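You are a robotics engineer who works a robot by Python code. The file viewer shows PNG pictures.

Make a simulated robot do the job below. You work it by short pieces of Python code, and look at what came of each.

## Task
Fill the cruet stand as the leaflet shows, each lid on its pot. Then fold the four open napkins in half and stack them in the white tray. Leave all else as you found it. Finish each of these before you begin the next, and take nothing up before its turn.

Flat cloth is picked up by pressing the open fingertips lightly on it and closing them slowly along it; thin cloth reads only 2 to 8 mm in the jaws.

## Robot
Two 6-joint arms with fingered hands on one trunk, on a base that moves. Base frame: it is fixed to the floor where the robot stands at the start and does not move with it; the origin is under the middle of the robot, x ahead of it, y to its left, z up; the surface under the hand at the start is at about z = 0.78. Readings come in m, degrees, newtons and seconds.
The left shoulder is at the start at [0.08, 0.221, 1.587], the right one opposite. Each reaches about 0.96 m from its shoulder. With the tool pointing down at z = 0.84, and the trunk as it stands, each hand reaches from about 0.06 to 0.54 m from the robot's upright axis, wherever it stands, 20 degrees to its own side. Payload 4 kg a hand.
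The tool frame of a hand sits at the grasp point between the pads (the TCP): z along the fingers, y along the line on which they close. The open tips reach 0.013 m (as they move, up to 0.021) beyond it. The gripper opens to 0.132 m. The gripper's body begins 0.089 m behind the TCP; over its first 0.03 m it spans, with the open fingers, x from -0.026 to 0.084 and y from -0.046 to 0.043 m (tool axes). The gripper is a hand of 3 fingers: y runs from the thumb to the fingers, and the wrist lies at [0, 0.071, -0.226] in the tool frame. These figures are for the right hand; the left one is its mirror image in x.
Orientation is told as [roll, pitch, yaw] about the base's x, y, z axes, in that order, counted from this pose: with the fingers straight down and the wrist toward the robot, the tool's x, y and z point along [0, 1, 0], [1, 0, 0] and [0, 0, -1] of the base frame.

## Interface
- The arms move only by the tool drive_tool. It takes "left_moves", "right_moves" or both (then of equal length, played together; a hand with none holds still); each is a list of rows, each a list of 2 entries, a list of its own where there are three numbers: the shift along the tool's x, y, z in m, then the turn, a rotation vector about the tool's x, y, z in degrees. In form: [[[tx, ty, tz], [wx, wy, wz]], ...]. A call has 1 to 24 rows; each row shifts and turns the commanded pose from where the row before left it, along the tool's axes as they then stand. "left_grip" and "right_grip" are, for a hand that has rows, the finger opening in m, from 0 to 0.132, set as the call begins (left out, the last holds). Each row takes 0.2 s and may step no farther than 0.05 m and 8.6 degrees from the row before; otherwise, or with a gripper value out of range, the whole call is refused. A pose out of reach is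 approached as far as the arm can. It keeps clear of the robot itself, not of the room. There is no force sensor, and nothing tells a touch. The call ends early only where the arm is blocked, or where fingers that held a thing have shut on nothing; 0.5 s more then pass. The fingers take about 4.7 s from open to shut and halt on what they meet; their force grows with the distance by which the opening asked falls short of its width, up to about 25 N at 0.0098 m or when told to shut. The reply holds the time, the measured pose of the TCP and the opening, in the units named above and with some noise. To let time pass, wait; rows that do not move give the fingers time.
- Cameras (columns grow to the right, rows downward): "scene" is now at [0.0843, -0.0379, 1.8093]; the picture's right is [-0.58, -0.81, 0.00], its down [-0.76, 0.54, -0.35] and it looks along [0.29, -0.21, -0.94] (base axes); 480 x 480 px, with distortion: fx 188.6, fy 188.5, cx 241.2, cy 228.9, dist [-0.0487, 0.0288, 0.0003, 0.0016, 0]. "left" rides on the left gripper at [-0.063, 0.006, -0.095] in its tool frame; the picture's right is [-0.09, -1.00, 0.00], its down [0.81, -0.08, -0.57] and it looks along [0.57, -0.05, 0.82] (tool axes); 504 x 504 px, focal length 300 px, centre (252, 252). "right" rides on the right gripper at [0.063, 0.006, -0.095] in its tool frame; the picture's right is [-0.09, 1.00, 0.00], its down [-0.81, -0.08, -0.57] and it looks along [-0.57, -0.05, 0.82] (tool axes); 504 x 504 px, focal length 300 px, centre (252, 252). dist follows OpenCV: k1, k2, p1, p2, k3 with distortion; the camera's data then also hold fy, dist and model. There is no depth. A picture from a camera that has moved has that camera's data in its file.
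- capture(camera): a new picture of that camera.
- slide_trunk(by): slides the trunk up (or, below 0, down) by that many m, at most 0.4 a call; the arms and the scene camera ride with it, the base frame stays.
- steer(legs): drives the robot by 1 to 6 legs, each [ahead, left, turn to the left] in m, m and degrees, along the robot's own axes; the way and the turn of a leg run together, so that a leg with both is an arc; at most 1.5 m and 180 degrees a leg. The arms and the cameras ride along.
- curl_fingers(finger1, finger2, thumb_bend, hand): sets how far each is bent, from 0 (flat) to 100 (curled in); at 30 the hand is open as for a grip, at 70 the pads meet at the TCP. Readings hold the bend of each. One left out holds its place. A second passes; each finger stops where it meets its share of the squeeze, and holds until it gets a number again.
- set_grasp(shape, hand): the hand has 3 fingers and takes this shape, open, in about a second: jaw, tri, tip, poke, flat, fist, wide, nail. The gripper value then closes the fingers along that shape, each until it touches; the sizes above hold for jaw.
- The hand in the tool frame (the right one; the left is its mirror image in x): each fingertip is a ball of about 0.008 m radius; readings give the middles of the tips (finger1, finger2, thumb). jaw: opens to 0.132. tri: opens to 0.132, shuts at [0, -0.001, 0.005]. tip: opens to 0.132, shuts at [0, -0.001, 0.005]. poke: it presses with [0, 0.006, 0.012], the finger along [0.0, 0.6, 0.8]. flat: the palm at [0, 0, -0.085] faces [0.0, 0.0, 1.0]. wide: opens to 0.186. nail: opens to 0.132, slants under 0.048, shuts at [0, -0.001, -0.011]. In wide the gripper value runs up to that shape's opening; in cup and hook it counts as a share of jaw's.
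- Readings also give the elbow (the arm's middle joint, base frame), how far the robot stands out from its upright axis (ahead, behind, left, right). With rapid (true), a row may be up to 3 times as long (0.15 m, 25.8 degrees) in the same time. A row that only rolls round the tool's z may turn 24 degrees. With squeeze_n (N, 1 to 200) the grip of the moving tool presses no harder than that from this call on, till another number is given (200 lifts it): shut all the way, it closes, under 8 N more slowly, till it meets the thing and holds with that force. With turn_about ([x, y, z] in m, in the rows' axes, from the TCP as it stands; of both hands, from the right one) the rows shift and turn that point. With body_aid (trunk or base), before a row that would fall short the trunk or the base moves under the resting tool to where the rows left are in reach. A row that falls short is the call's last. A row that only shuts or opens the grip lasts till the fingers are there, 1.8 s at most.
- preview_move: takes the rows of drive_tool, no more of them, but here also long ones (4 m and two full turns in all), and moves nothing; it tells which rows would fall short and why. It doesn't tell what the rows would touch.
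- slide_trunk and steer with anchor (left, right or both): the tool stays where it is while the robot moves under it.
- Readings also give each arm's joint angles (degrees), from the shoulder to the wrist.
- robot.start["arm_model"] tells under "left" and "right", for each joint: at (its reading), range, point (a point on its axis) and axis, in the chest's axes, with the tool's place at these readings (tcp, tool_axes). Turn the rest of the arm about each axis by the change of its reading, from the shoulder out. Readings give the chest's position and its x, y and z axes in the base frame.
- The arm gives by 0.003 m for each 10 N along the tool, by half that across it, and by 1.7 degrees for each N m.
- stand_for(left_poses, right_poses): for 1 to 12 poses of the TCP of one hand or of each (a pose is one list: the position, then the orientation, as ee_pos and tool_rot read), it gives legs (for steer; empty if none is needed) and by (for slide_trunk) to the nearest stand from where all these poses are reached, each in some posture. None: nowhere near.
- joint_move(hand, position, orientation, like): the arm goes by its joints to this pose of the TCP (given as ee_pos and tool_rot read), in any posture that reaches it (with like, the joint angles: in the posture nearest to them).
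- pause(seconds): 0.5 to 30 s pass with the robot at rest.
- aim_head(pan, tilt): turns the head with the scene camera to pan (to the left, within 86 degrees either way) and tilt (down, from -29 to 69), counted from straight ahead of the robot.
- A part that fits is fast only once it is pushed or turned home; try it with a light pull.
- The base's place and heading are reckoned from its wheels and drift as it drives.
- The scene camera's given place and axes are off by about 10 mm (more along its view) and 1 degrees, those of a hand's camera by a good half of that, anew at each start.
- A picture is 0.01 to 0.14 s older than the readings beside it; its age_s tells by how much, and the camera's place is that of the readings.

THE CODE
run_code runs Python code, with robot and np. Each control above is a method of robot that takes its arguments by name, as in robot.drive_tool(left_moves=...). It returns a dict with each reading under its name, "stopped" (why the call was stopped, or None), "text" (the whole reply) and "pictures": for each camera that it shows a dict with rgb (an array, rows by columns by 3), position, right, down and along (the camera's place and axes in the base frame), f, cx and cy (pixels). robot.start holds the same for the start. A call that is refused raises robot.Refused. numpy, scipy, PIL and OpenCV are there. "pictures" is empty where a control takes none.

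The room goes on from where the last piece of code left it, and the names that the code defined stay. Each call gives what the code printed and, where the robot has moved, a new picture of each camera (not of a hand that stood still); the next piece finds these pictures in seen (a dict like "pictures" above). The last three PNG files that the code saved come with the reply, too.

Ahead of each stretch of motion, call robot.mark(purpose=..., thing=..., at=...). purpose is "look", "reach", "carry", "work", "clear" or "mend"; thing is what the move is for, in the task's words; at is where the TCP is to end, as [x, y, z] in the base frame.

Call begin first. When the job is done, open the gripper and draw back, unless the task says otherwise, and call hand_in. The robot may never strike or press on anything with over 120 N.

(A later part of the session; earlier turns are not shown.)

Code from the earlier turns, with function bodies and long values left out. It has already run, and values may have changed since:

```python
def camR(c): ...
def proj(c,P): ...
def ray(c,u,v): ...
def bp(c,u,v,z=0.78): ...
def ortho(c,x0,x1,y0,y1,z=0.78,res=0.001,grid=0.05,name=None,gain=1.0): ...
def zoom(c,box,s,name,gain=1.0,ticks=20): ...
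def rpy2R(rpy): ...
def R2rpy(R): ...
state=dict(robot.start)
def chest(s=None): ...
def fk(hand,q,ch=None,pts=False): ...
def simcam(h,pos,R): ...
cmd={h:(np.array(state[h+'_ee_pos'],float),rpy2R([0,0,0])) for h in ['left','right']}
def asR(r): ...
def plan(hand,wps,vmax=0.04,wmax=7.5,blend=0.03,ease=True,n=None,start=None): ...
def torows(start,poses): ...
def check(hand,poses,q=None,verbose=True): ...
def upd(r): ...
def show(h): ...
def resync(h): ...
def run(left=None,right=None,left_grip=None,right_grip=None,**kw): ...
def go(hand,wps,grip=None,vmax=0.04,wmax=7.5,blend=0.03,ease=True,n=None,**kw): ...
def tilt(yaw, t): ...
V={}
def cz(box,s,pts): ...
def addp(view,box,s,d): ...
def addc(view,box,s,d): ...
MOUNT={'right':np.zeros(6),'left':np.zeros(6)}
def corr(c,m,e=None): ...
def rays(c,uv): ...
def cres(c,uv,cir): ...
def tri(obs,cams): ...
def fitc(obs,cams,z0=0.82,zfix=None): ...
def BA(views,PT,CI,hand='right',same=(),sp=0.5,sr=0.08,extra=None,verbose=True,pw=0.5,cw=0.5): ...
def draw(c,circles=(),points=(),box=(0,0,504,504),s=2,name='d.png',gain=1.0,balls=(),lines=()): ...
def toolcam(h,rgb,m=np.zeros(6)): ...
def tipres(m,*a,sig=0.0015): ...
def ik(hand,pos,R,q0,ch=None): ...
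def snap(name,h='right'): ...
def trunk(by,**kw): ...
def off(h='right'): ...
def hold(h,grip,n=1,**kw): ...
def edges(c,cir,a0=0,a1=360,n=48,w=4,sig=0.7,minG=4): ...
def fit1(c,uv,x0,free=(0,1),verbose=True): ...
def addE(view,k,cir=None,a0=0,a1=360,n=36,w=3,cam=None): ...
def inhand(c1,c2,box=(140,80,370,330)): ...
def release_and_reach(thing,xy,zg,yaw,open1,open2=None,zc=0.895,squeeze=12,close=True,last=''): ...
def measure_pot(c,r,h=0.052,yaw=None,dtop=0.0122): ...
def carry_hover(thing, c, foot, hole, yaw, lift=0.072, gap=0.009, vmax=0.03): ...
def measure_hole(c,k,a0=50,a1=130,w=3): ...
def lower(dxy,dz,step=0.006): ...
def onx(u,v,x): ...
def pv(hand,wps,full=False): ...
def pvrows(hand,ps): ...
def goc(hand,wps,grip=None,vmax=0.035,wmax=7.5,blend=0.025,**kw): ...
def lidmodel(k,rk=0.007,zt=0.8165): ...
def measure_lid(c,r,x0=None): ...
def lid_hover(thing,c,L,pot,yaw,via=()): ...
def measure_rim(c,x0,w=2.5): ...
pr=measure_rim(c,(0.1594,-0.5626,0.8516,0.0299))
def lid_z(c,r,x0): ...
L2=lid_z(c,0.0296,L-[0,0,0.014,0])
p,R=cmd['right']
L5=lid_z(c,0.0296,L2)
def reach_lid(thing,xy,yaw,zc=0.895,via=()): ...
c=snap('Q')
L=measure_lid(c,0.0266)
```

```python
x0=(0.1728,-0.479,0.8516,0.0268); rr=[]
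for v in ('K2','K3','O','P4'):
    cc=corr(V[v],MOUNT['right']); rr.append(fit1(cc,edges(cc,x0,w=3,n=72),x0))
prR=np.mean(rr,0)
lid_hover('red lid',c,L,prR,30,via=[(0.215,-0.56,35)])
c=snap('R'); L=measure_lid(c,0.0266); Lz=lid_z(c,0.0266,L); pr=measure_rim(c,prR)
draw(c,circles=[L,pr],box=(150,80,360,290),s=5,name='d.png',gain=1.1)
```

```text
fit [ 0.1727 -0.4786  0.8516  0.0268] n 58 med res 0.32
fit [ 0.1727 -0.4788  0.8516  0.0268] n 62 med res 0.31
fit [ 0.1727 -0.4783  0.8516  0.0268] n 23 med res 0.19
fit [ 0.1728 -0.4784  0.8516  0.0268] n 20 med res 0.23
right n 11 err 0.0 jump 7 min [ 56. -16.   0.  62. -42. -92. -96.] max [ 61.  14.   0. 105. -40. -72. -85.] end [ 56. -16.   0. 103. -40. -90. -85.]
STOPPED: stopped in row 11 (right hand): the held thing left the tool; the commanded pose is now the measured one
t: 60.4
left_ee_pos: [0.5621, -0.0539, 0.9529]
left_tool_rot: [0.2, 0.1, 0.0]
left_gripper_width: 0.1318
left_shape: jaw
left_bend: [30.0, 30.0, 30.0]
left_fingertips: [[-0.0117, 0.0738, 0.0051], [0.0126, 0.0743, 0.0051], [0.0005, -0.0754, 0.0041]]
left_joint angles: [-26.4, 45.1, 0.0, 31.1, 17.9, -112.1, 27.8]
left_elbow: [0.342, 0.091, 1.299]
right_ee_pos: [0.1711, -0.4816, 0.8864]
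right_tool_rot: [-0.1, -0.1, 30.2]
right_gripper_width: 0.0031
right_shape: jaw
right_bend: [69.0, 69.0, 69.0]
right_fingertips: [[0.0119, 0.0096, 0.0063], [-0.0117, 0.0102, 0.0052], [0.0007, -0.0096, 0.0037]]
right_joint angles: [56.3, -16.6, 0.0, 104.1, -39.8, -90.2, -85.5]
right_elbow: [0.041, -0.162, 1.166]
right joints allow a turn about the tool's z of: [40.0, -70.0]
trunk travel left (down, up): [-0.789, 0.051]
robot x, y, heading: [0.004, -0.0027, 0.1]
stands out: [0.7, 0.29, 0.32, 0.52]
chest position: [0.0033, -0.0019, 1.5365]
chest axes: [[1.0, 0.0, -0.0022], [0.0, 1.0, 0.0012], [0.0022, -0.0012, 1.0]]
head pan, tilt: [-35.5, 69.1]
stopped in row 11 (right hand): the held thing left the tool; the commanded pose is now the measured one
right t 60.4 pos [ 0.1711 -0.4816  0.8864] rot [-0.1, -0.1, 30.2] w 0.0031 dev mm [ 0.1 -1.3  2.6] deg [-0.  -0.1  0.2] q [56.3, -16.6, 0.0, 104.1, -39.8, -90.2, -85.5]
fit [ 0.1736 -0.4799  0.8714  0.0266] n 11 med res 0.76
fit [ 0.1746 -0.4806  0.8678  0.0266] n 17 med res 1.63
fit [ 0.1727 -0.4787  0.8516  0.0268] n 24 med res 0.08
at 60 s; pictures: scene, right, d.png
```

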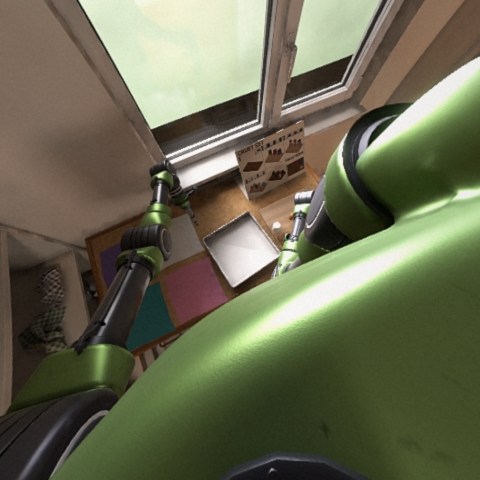

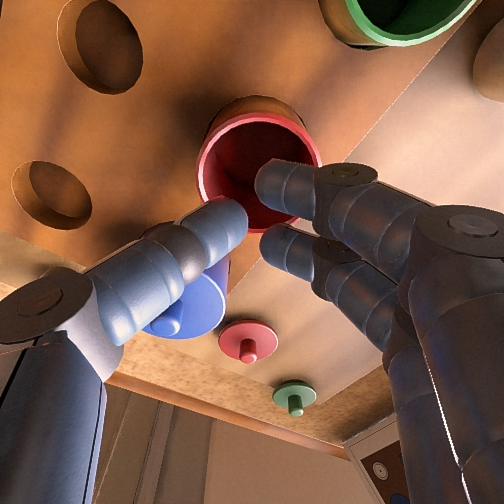

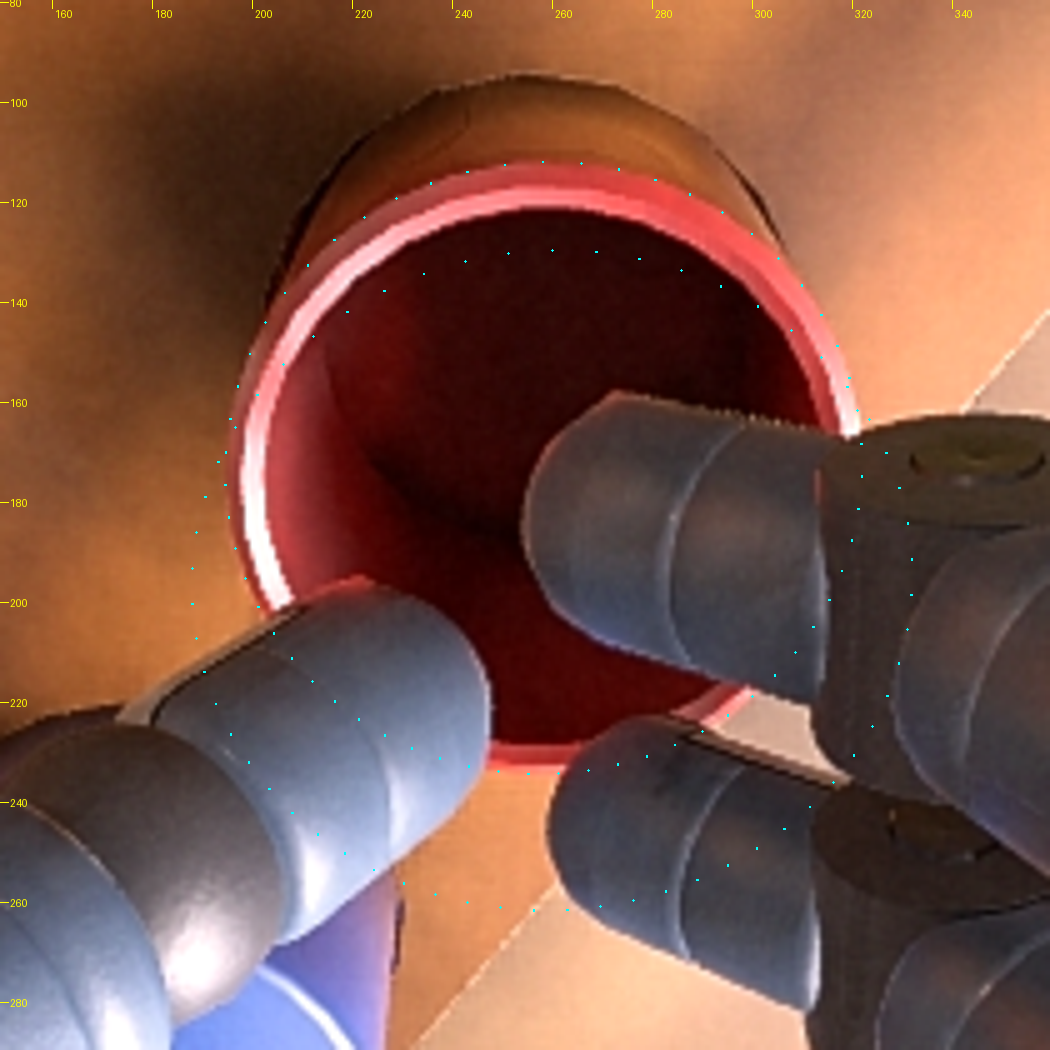

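```python
resync('right')
x0=np.array([0.2457,-0.6556,0.802,0.0266])
for w in (5,2.5): x0=fit1(c,edges(c,x0,w=w,n=60),x0)
draw(c,circles=[x0],box=(200,300,340,430),s=6,name='d2.png',gain=1.1)
p=cmd['right'][0]; R=rpy2R([0,0,40]); t=np.array([x0[0],x0[1],0.816])-R@[0,0.0018,0]
robot.mark(purpose='mend',thing='red lid',at=[float(v) for v in t])
goc('right',[((0.215,-0.56,0.895),(0,0,35)),([t[0],t[1],0.865],R),(t,R)],grip=0.026,vmax=0.03,blend=0.02)
c=snap('Q0'); L=lid_z(c,0.0266,x0); print(c['R'].T@(L[:3]-c['tcp']))
draw(c,circles=[L],box=(150,80,360,290),s=5,name='d.png',gain=1.1)
```

```text
fit [ 0.2446 -0.6555  0.802   0.0266] n 44 med res 1.37
fit [ 0.2447 -0.6556  0.802   0.0266] n 30 med res 0.83
right n 9 err 0.0 jump 8 min [ 56. -14.   0.  57. -42. -90. -93.] max [ 61.  15.   0. 102. -40. -69. -86.] end [ 61.  15.   0.  57. -42. -69. -86.]
right t 62.8 pos [ 0.2429 -0.657   0.8161] rot [0.0, -0.1, 39.8] w 0.0269 dev mm [-0.4 -0.2  0.1] deg [ 0.1 -0.1 -0.2] q [61.2, 14.4, 0.0, 58.1, -42.1, -69.6, -86.7]
fit [ 0.2449 -0.6547  0.8065  0.0266] n 11 med res 1.08
[0.0005 0.003  0.0097]
at 63 s; pictures: scene, right, d2.png, d.png
```

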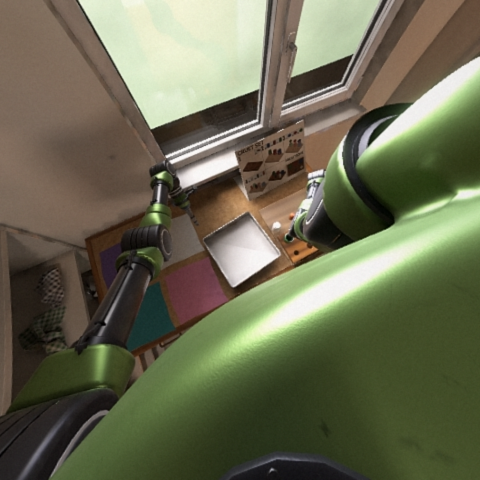

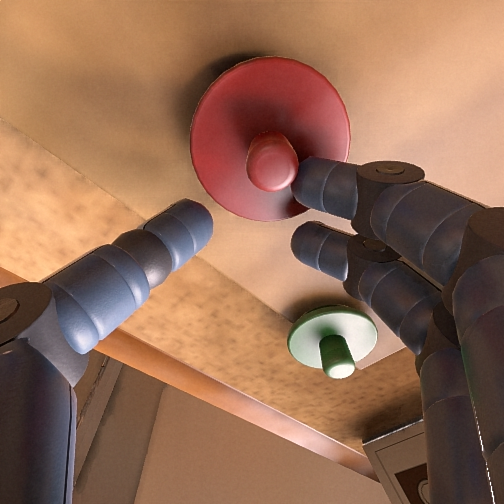

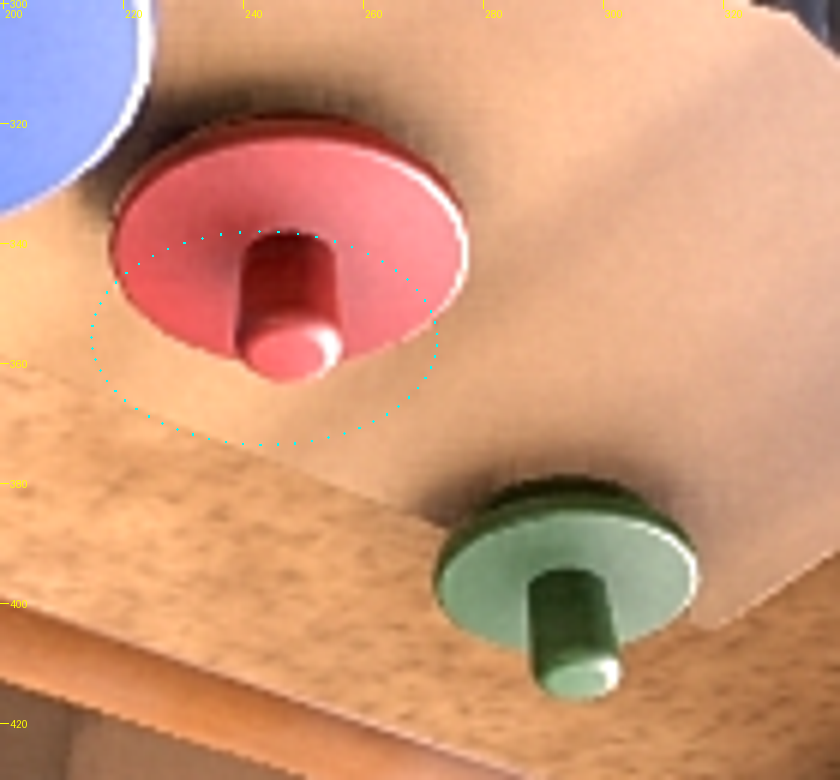

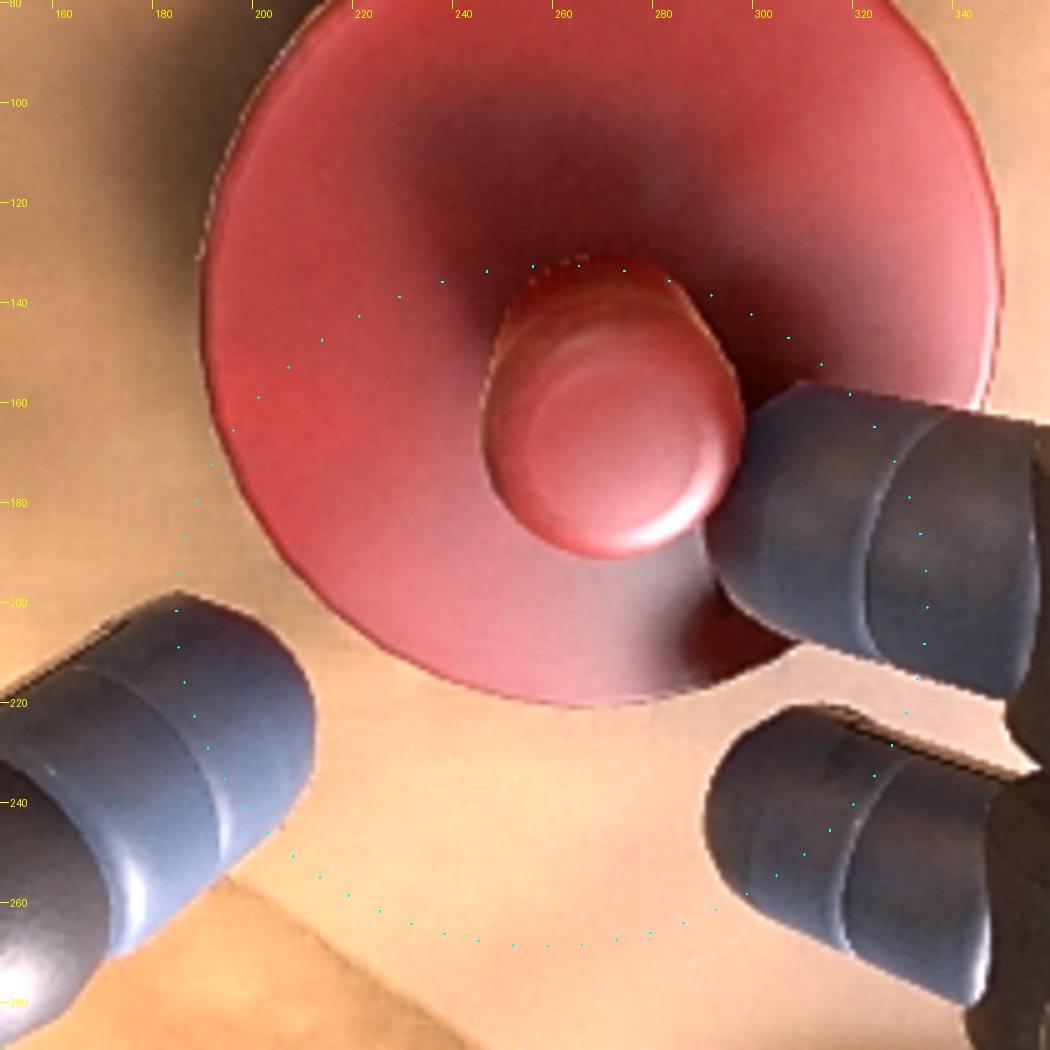

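```python
x0=fit1(c,np.array([(190,143),(270,56),(350,135),(265,221)],float),[0.235,-0.64,0.802,0.0266])
L=fit1(c,edges(c,x0,w=3,n=60),x0,free=(0,1,2)); print(c['R'].T@(L[:3]-c['tcp']))
cR_=corr(V['R'],MOUNT['right']); fit1(cR_,edges(cR_,L,w=3,n=60),L)
draw(c,circles=[L],box=(150,30,380,290),s=4,name='d.png',gain=1.1)
print(state['right_fingertips'])
```

```text
fit [ 0.2362 -0.6367  0.802   0.0266] n 4 med res 0.38
fit [ 0.2361 -0.637   0.8014  0.0266] n 52 med res 0.31
[0.0198 0.0076 0.0147]
fit [ 0.2385 -0.6364  0.8014  0.0266] n 38 med res 0.66
[[0.0124, 0.0211, 0.0053], [-0.0118, 0.0208, 0.0053], [-0.0001, -0.0221, 0.0044]]
at 63 s; pictures: d.png
```

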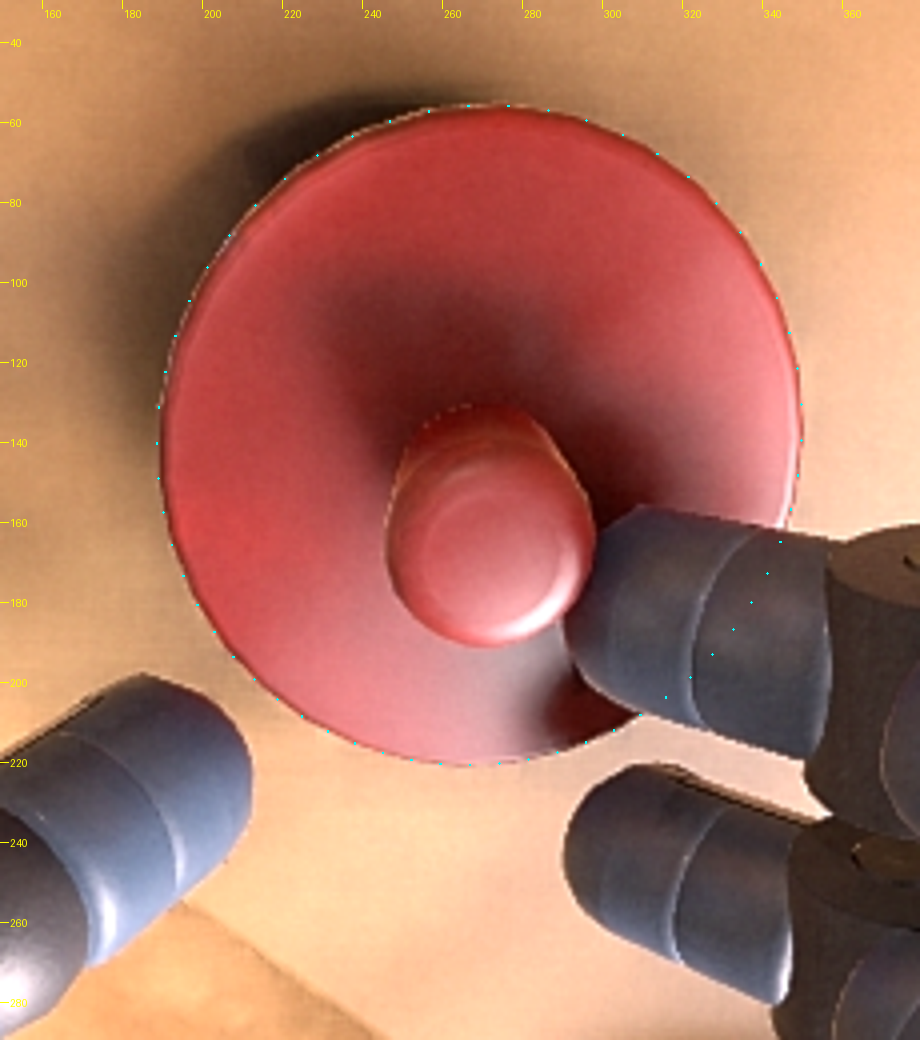

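```python
p,R=cmd['right']; e=R@[0.0198,0.0056,0]
robot.mark(purpose='mend',thing='red lid',at=[float(v) for v in p+e])
run(right=[(p+R@[0.002,0.0056,-0.003],R),(p+R@[0.013,0.0056,-0.003],R),(p+R@[0.0198,0.0056,-0.002],R),(p+R@[0.0198,0.0056,0.0007],R)])
hold('right',0.0,n=1,squeeze_n=8); print(state['right_fingertips'])
c=snap('Q'); show('right'); L=measure_lid(c,0.0266); Lz=lid_z(c,0.0266,L)
draw(c,circles=[L],box=(150,80,360,290),s=5,name='d.png',gain=1.1)
```

```text
right t 63.9 pos [ 0.2347 -0.6385  0.8155] rot [0.0, -0.1, 39.8] w 0.0269 dev mm [-0.2 -0.5  0.2] deg [ 0.1 -0.1 -0.2] q [60.9, 10.7, 0.0, 63.1, -41.8, -70.7, -87.3]
right t 65.8 pos [ 0.2346 -0.6381  0.8152] rot [0.0, -0.1, 39.8] w 0.0062 dev mm [-0.3 -0.1 -0.1] deg [ 0.1 -0.1 -0.2] q [60.9, 10.6, 0.0, 63.1, -41.9, -70.6, -87.3]
[[0.0125, 0.0074, 0.0048], [-0.012, 0.012, 0.005], [-0.0007, -0.0123, 0.0044]]
right t 65.8 pos [ 0.2346 -0.6381  0.8152] rot [0.0, -0.1, 39.8] w 0.0062 dev mm [-0.3 -0.1 -0.1] deg [ 0.1 -0.1 -0.2] q [60.9, 10.6, 0.0, 63.1, -41.9, -70.6, -87.3]
fit [ 0.2365 -0.6368  0.8002  0.0266] n 36 med res 0.38
fit [ 0.2364 -0.6366  0.802   0.0266] n 40 med res 0.39
at 66 s; pictures: scene, right, d.png
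```

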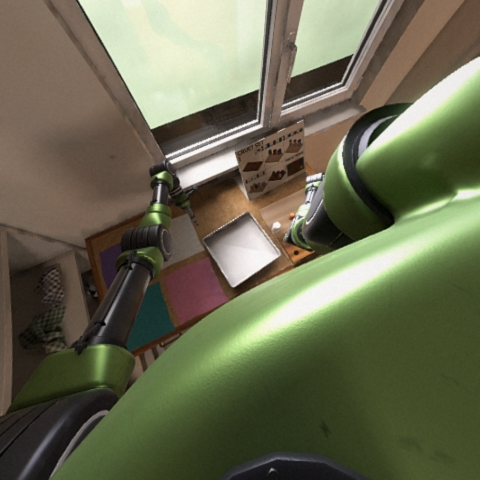

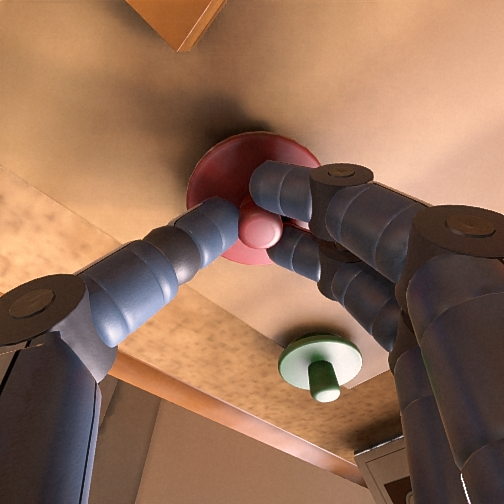

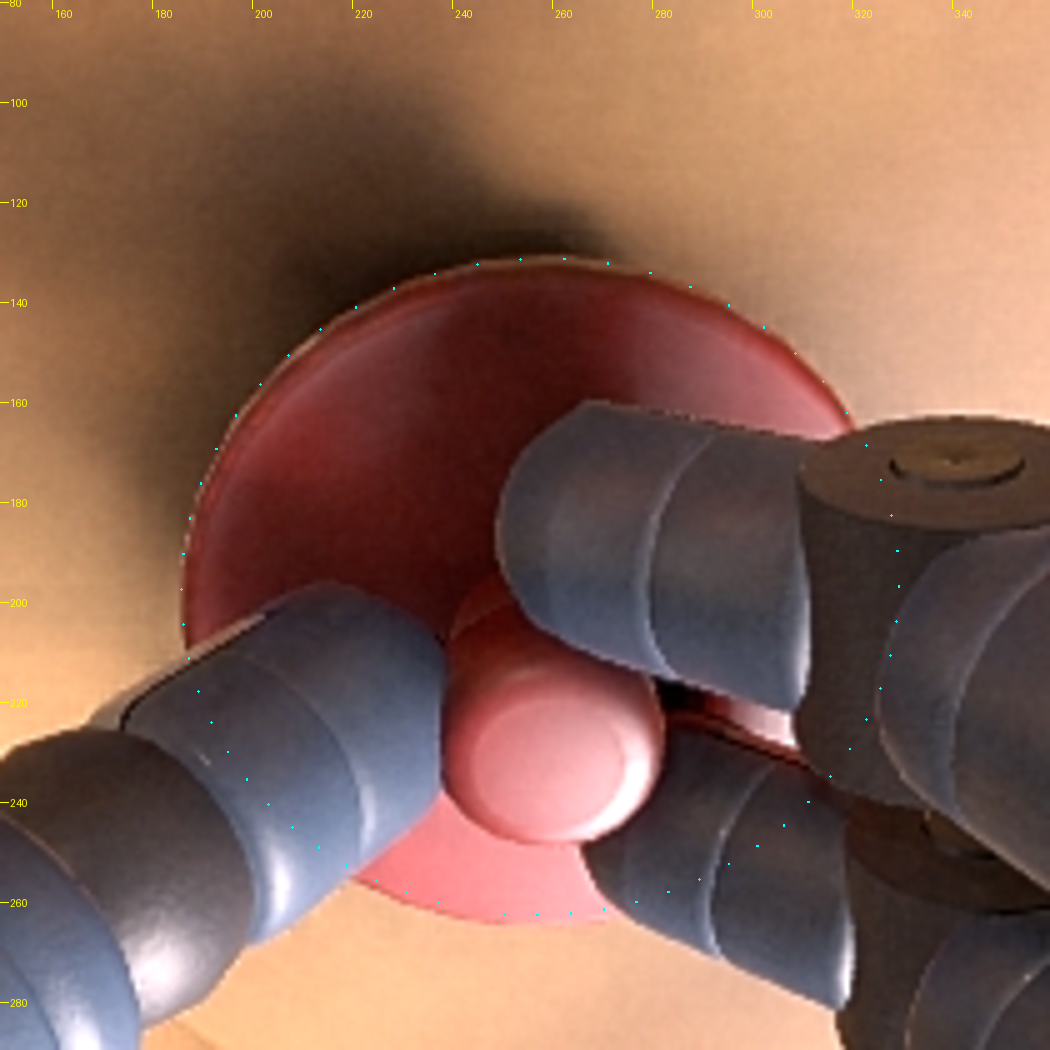

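```python
def lid_pose(c,r):
    # robust start: colour-free search around the in-hand place
    t=c['tcp']; x0=np.array([*(t+c['R']@[0,0.002,0.0135]),r]); yaw=R2rpy(c['R'])[2]
    for w in (5,2.5):
        uv=np.vstack([edges(c,x0,yaw+35,yaw+175,30,w=w),edges(c,x0,yaw+245,yaw+280,10,w=w)]); x0=fit1(c,uv,x0,free=(0,1,2),verbose=False)
    res=np.median(abs(cres(c,uv,x0))); ih=c['R'].T@(x0[:3]-t); print('lid',x0,'n',len(uv),'res',res.round(2),'in hand',ih)
    return x0,(len(uv)>=30 and res<0.7 and ih[2]<0.017)
p,R=cmd['right']
robot.mark(purpose='carry',thing='red lid',at=[0.171,-0.48,0.869])
run(right=[(p+[0,0,z],R) for z in (0.005,0.014,0.025)])
c=snap('Q1'); print(state['right_fingertips']); L,ok=lid_pose(c,0.0266)
draw(c,circles=[L],box=(150,80,360,290),s=5,name='d.png',gain=1.1)
```

```text
right t 66.9 pos [ 0.2346 -0.6375  0.8405] rot [0.0, -0.1, 39.8] w 0.0062 dev mm [-0.3  0.5  0.2] deg [ 0.1 -0.1 -0.2] q [60.9, 8.9, 0.0, 69.8, -40.8, -74.4, -90.8]
[[0.0125, 0.0074, 0.0048], [-0.012, 0.012, 0.005], [-0.0007, -0.0123, 0.0044]]
lid [ 0.2366 -0.6361  0.8274  0.0266] n 40 res 0.24 in hand [-0.0002  0.0024  0.0131]
at 67 s; pictures: scene, right, d.png
```

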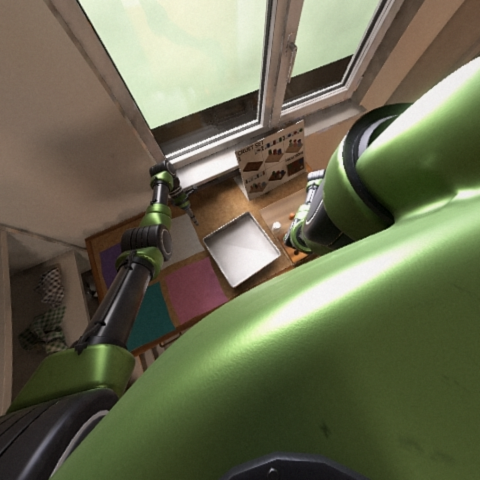

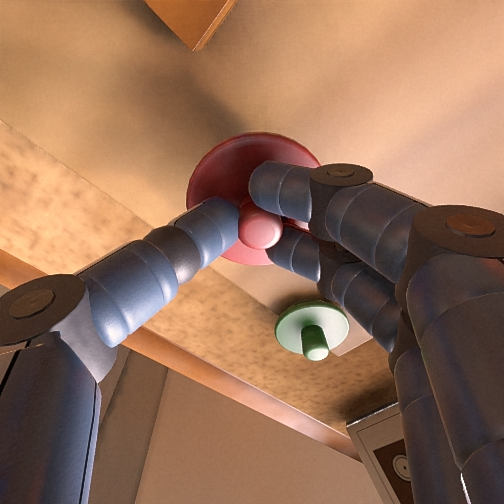

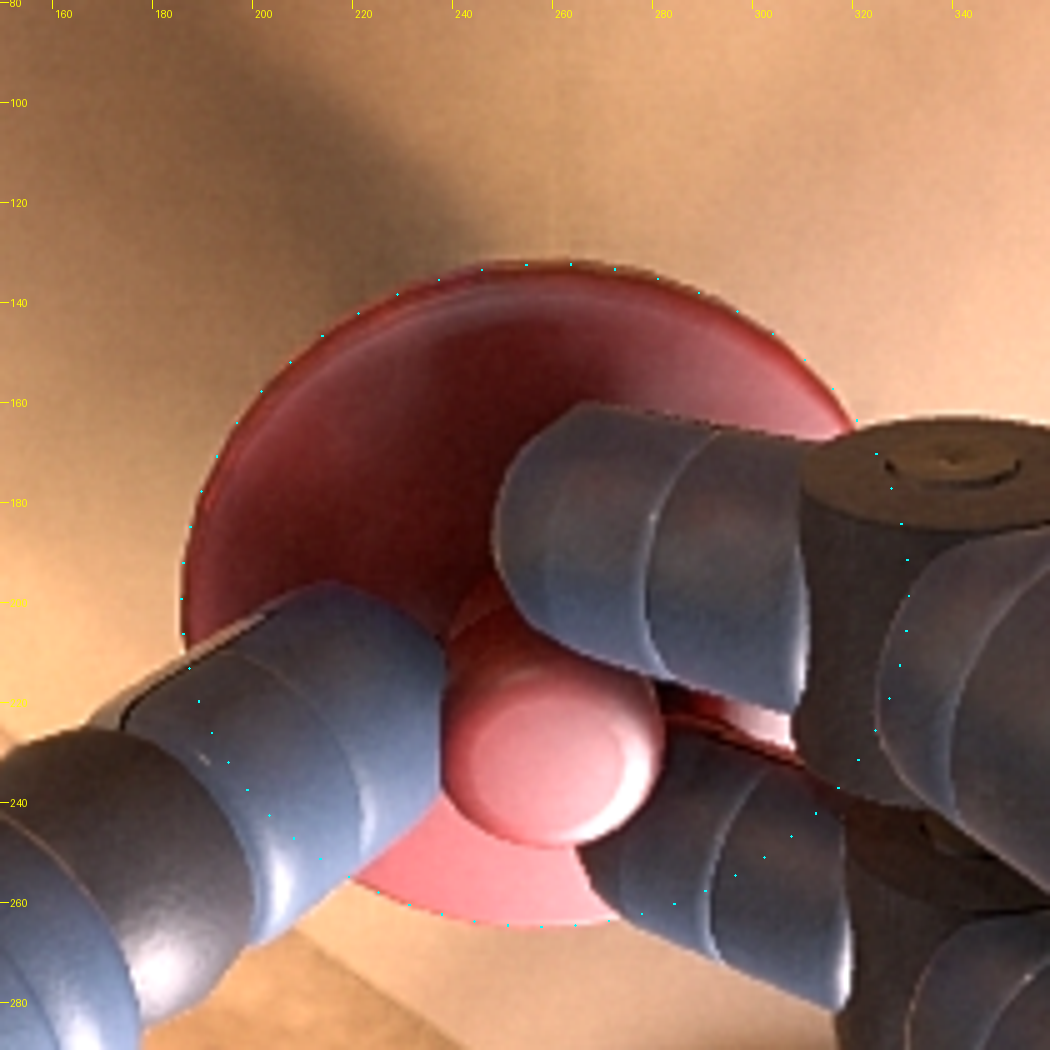

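```python
lid_hover('red lid',c,L,prR,30,via=[(0.215,-0.56,35)])
c=snap('R2'); L,ok=lid_pose(c,0.0266); pr=measure_rim(c,prR); print(ok)
draw(c,circles=[L,pr],box=(150,80,360,290),s=5,name='d.png',gain=1.1)
```

```text
right n 10 err 0.0 jump 6 min [ 56. -16.   0.  72. -41. -91. -96.] max [ 61.   9.   0. 104. -40. -76. -84.] end [ 56. -16.   0. 103. -40. -90. -84.]
right t 69.4 pos [ 0.1708 -0.4805  0.8815] rot [-0.2, 0.0, 29.9] w 0.0062 dev mm [-0.1 -0.4  0.3] deg [-0.2 -0.1 -0.1] q [56.1, -16.7, 0.0, 103.3, -39.8, -89.7, -84.6]
lid [ 0.1729 -0.4786  0.8693  0.0266] n 37 res 0.39 in hand [0.0006 0.0028 0.0122]
fit [ 0.1727 -0.4788  0.8516  0.0268] n 24 med res 0.13
True
at 69 s; pictures: scene, right, d.png
```

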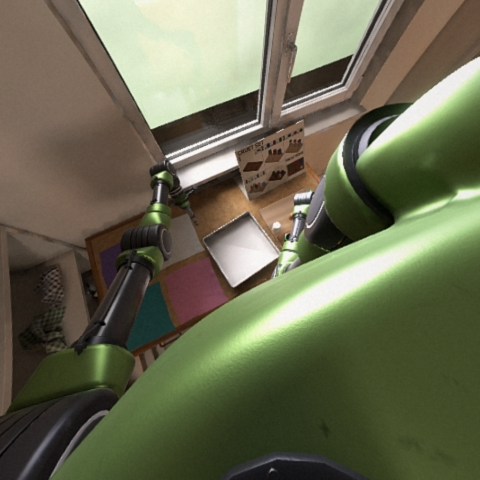

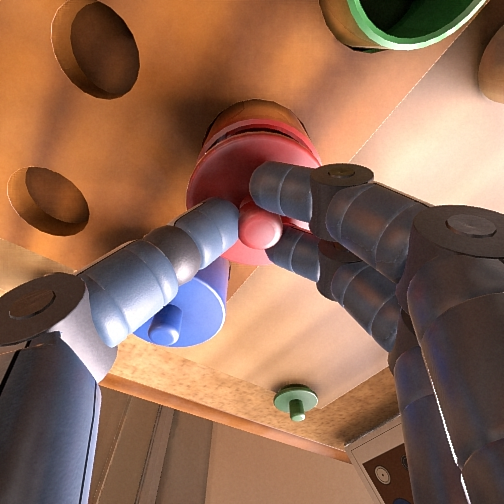

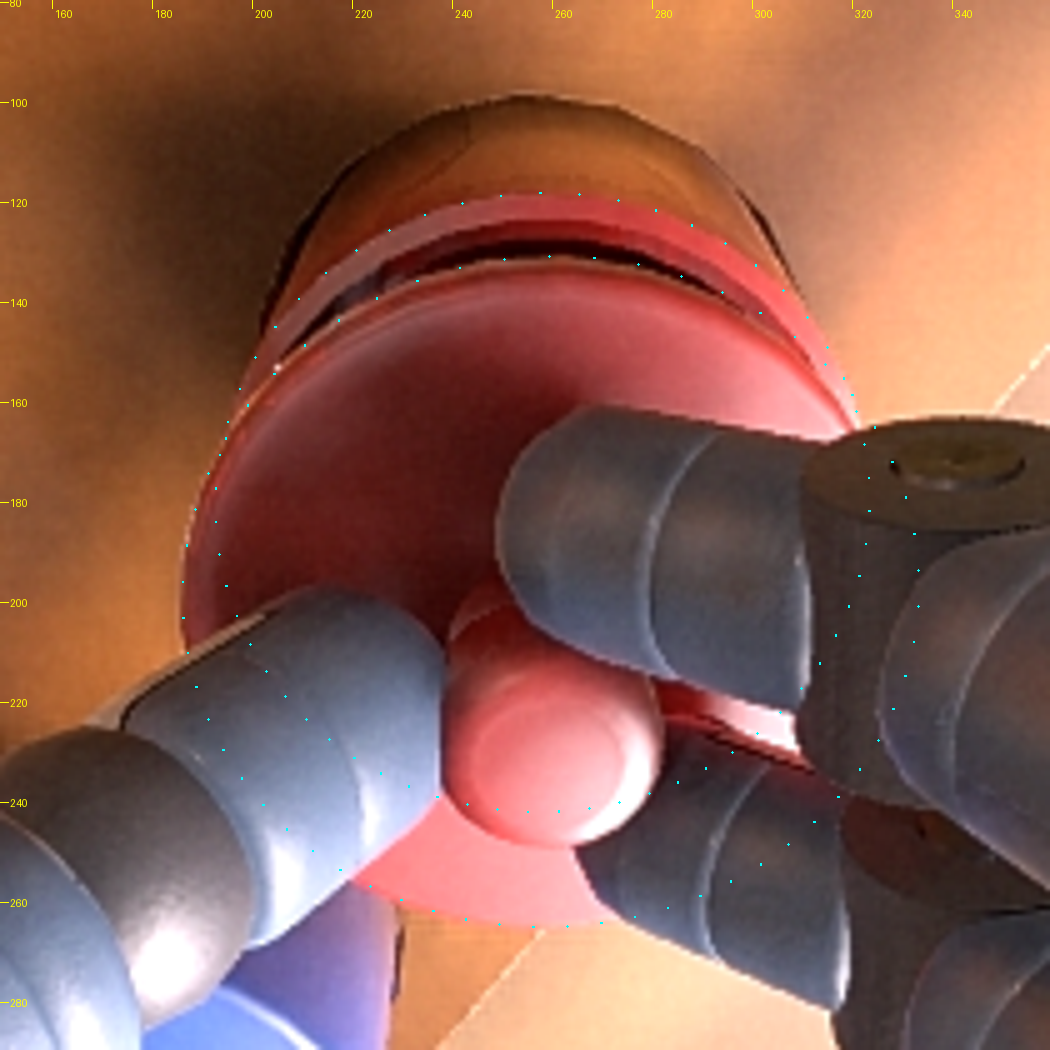

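```python
lower((-0.0001,0.0005),0.0150,step=0.004)
c=snap('R3'); L,ok=lid_pose(c,0.0266); assert ok and L[2]<0.8565
robot.mark(purpose='clear',thing='red lid',at=list(cmd['right'][0]+[0,0,0.025]))
hold('right',0.026)
c=snap('R4'); L,ok=lid_pose(c,0.0266)
draw(c,circles=[L],box=(150,80,360,290),s=5,name='d.png',gain=1.1)
cc=corr(V['Q1'],MOUNT['right']); g=fit1(cc,edges(cc,[0.322,-0.6968,0.8018,0.0232],w=2.5,a0=0,a1=360,n=60),[0.322,-0.6968,0.8018,0.0232])
draw(cc,circles=[g],box=(260,290,370,370),s=8,name='d2.png')
```

```text
right t 70.6 pos [ 0.1705 -0.4798  0.8679] rot [-0.2, 0.0, 29.9] w 0.0066 dev mm [-0.3 -0.2  1.7] deg [-0.2 -0.1 -0.1] q [56.1, -16.3, 0.0, 100.7, -39.9, -88.0, -83.1]
lid [ 0.1729 -0.4801  0.8533  0.0266] n 39 res 0.27 in hand [-0.0014  0.002   0.0146]
right t 72.1 pos [ 0.1699 -0.4795  0.8676] rot [-0.2, -0.1, 29.9] w 0.0265 dev mm [-0.9  0.1  1.4] deg [-0.1 -0.2 -0.1] q [56.2, -16.4, 0.0, 100.7, -39.8, -87.9, -83.2]
lid [ 0.173  -0.4781  0.855   0.0266] n 33 res 0.19 in hand [-0.0003  0.0033  0.0127]
fit [ 0.3229 -0.6978  0.8018  0.0232] n 54 med res 0.69
at 72 s; pictures: scene, right, d.png, d2.png
```

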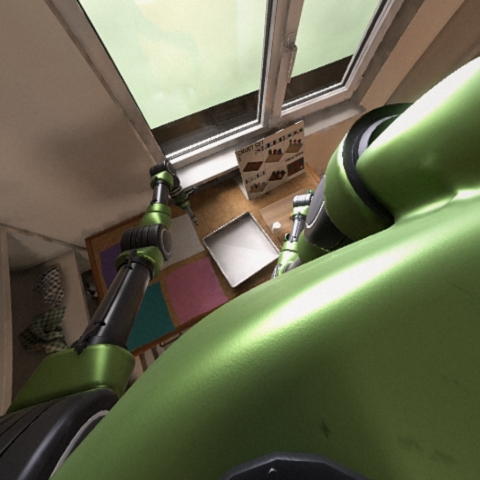

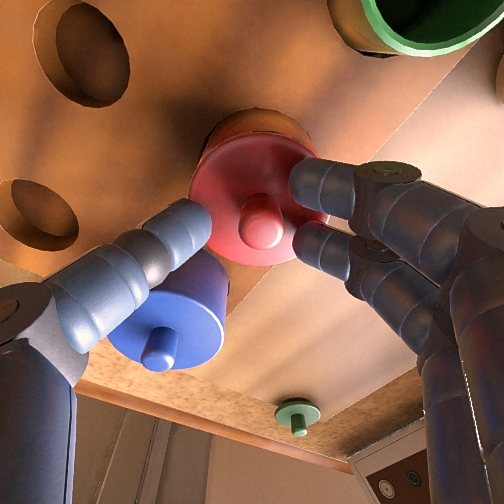

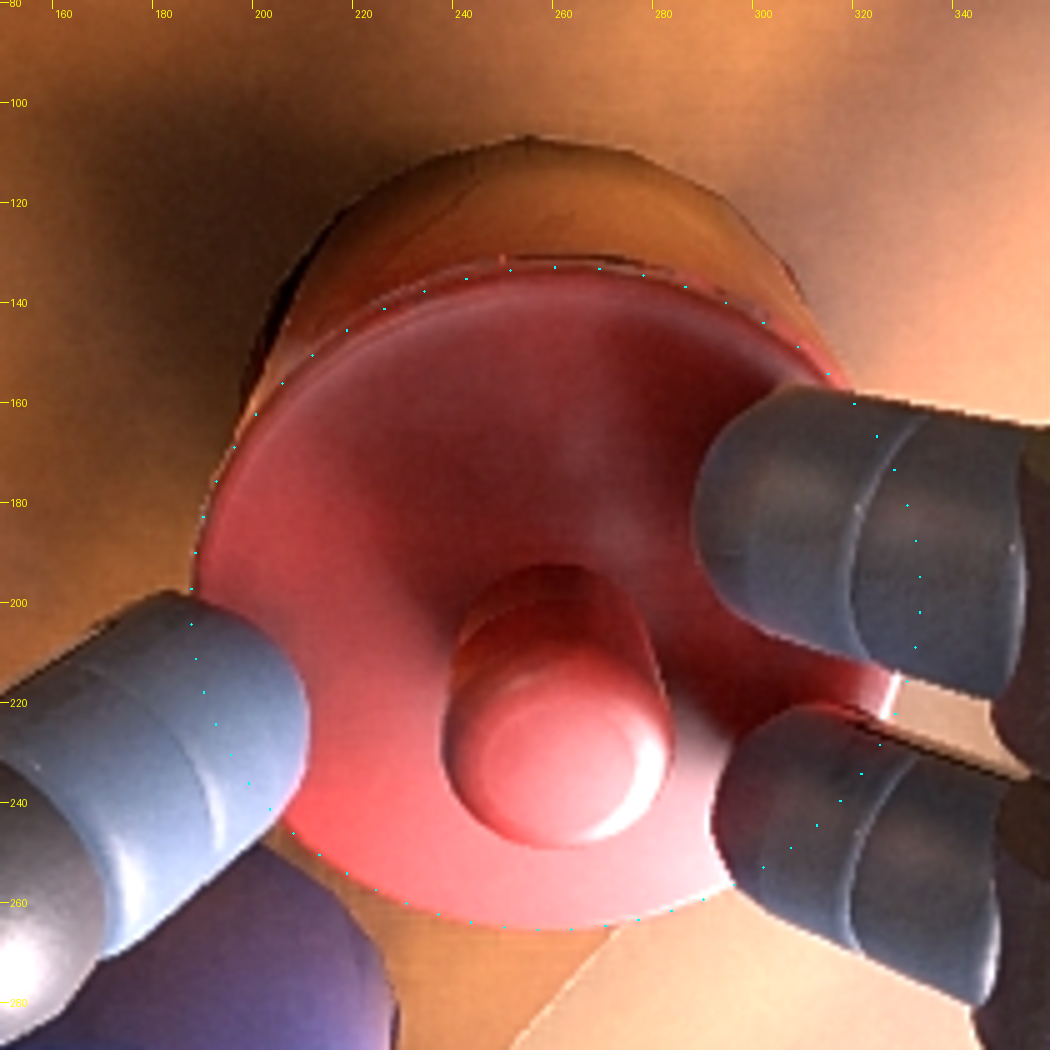

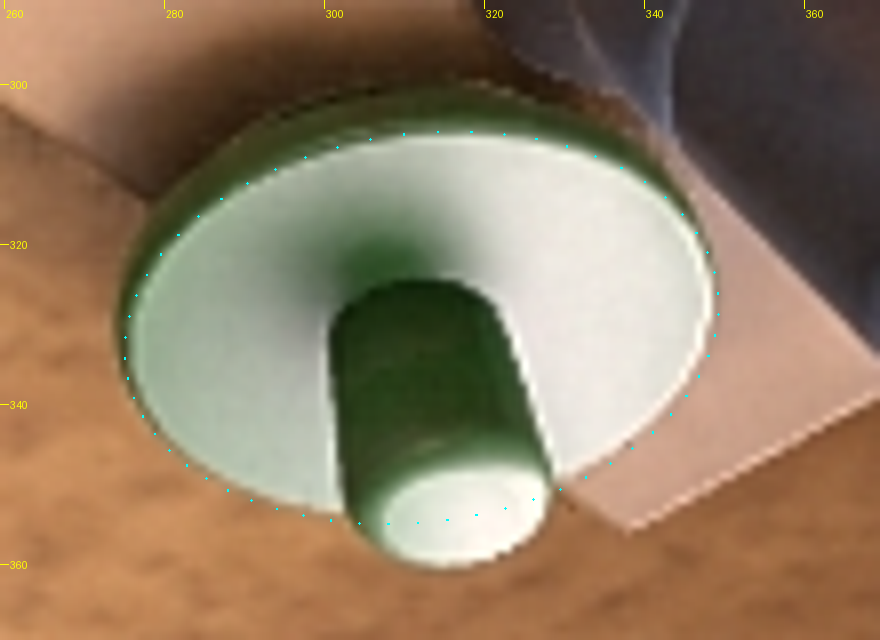

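```python
p=cmd['right'][0]; R=rpy2R([0,0,62]); t=np.array([0.3222,-0.697,0.836])-R@[0,0.002,0]
ps=plan('right',[([p[0],p[1],0.897],None),([t[0]-0.01,t[1]+0.015,0.875],R),(t,R)],vmax=0.035,blend=0.02); check('right',ps); assert pvrows('right',ps)
robot.mark(purpose='reach',thing='green lid',at=[float(t[0]),float(t[1]),0.8155])
run(right=ps)
c=snap('S0'); x0=np.array([0.3222,-0.697,0.8015,0.0231]); yaw=62
for w in (4,2.5):
    uv=np.vstack([edges(c,x0,yaw+35,yaw+175,30,w=w),edges(c,x0,yaw+200,yaw+300,20,w=w)]); x0=fit1(c,uv,x0,free=(0,1))
print(c['R'].T@(x0[:3]-c['tcp'])); G=x0
draw(c,circles=[x0],box=(150,80,360,290),s=5,name='d.png',gain=1.1)
```

```text
right n 10 err 0.0 jump 13 min [  56.  -16.    0.   46.  -42.  -91. -106.] max [ 57.  24.   0. 104. -39. -57. -85.] end [ 57.  24.   0.  46. -42. -57. -99.]
right t 74.7 pos [ 0.3205 -0.6987  0.8363] rot [0.1, -0.2, 61.9] w 0.0257 dev mm [-0.8  0.1  0.3] deg [ 0.2 -0.  -0.1] q [56.8, 23.0, 0.0, 48.9, -41.4, -57.9, -100.4]
fit [ 0.3224 -0.697   0.8015  0.0231] n 48 med res 0.44
fit [ 0.3224 -0.697   0.8015  0.0231] n 48 med res 0.45
[-0.0009  0.0023  0.0348]
at 75 s; pictures: scene, right, d.png
```

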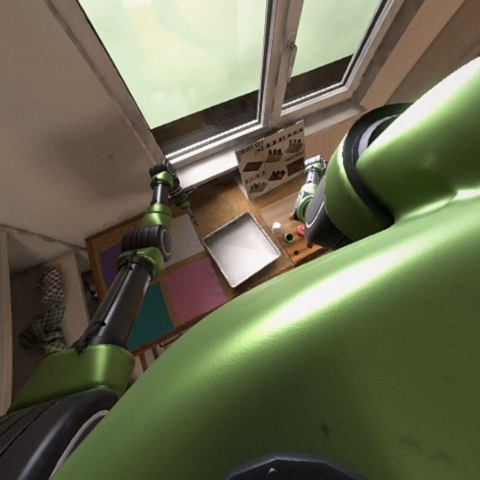

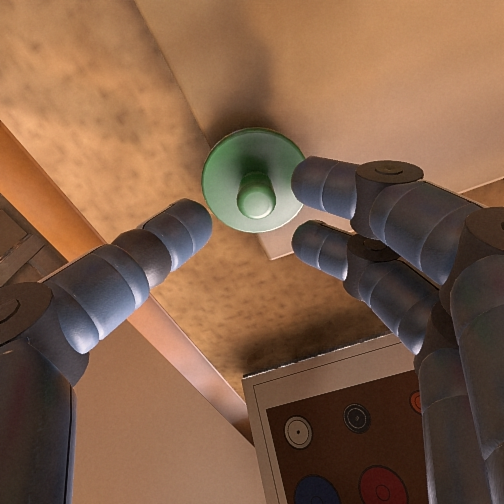

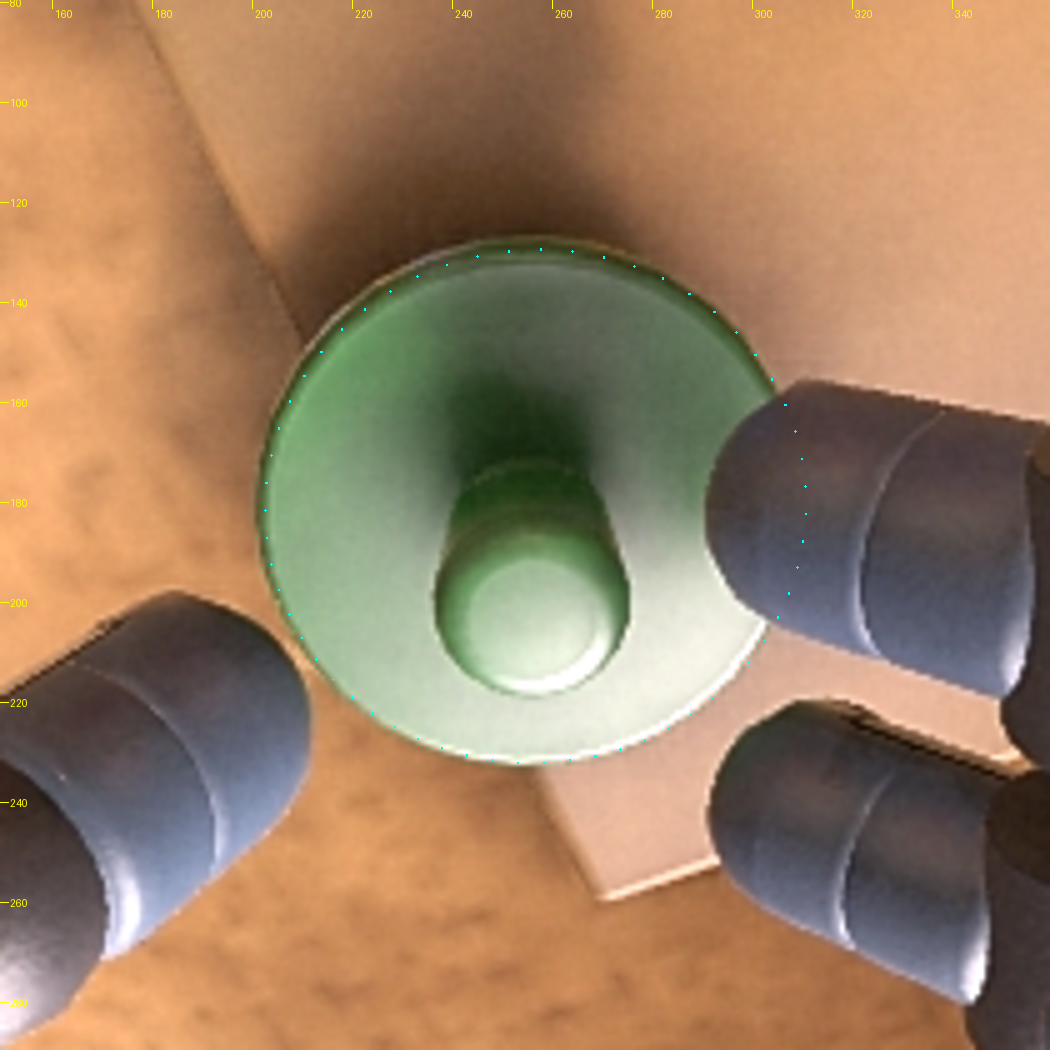

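```python
p,R=cmd['right']; e=R@[-0.0007,0,0]; dz=state['right_ee_pos'][2]-0.8153
run(right=[(p+e-[0,0,dz*s],R) for s in (0.45,0.85,1)])
hold('right',0.0,squeeze_n=8); print(state['right_fingertips'])
c=snap('S1'); L,ok=lid_pose(c,0.0231); assert ok
p,R=cmd['right']
robot.mark(purpose='carry',thing='green lid',at=[0.184,-0.396,0.869])
run(right=[(p+[0,0,z],R) for z in (0.005,0.014,0.025)])
c=snap('S2'); print(state['right_fingertips']); L,ok=lid_pose(c,0.0231)
draw(c,circles=[L],box=(150,80,360,290),s=5,name='d.png',gain=1.1)
x0=(0.1856,-0.395,0.8516,0.0233); rr=[]
for v in ('R','R2','R4'):
    cc=corr(V[v],MOUNT['right']); rr.append(fit1(cc,edges(cc,x0,w=3,n=120),x0))
prG=np.mean(rr,0)
for yaw in (25,20,15):
    print(yaw,pv('right',[((0.184,-0.396,0.895),(0,0,yaw))]))
```

```text
right t 75.8 pos [ 0.3215 -0.6993  0.8152] rot [0.0, -0.2, 61.9] w 0.0257 dev mm [-0.4 -0.2  0.2] deg [ 0.2 -0.1 -0.1] q [56.8, 26.0, 0.0, 40.3, -44.1, -53.6, -95.5]
right t 78.3 pos [ 0.3214 -0.6993  0.8149] rot [0.0, -0.2, 61.9] w 0.0086 dev mm [-0.5 -0.2 -0.1] deg [ 0.2 -0.1 -0.1] q [56.8, 26.0, 0.0, 40.2, -44.1, -53.6, -95.5]
[[0.0123, 0.0062, 0.0047], [-0.011, 0.0082, 0.0045], [-0.0002, -0.0153, 0.0031]]
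lid [ 0.3223 -0.6984  0.8016  0.0231] n 38 res 0.67 in hand [-0.0004  0.0012  0.0133]
right t 79.3 pos [ 0.3211 -0.6988  0.8406] rot [0.0, -0.2, 61.9] w 0.0074 dev mm [-0.8  0.3  0.6] deg [ 0.2 -0.1 -0.1] q [56.8, 22.6, 0.0, 50.4, -41.0, -58.6, -101.1]
[[0.0128, 0.0072, 0.0054], [-0.011, 0.0082, 0.0045], [-0.0002, -0.0153, 0.0031]]
lid [ 0.3201 -0.6982  0.829   0.0231] n 39 res 0.25 in hand [ 0.0011 -0.      0.0116]
fit [ 0.1849 -0.3952  0.8516  0.0233] n 40 med res 0.17
fit [ 0.185  -0.3952  0.8516  0.0233] n 40 med res 0.17
fit [ 0.1852 -0.3951  0.8516  0.0233] n 37 med res 0.19
25 right hand would fall short: row 1 (row 1: the arm would meet the robot's body; short by 0.003 m and 0.0 degrees; the last pose is in reach with the trunk moved by 0.05 m; with body_aid the robot looks for a place from which the rows are in reach)
20 every row is in reach
15 every row is in reach
at 79 s; pictures: scene, right, d.png
```

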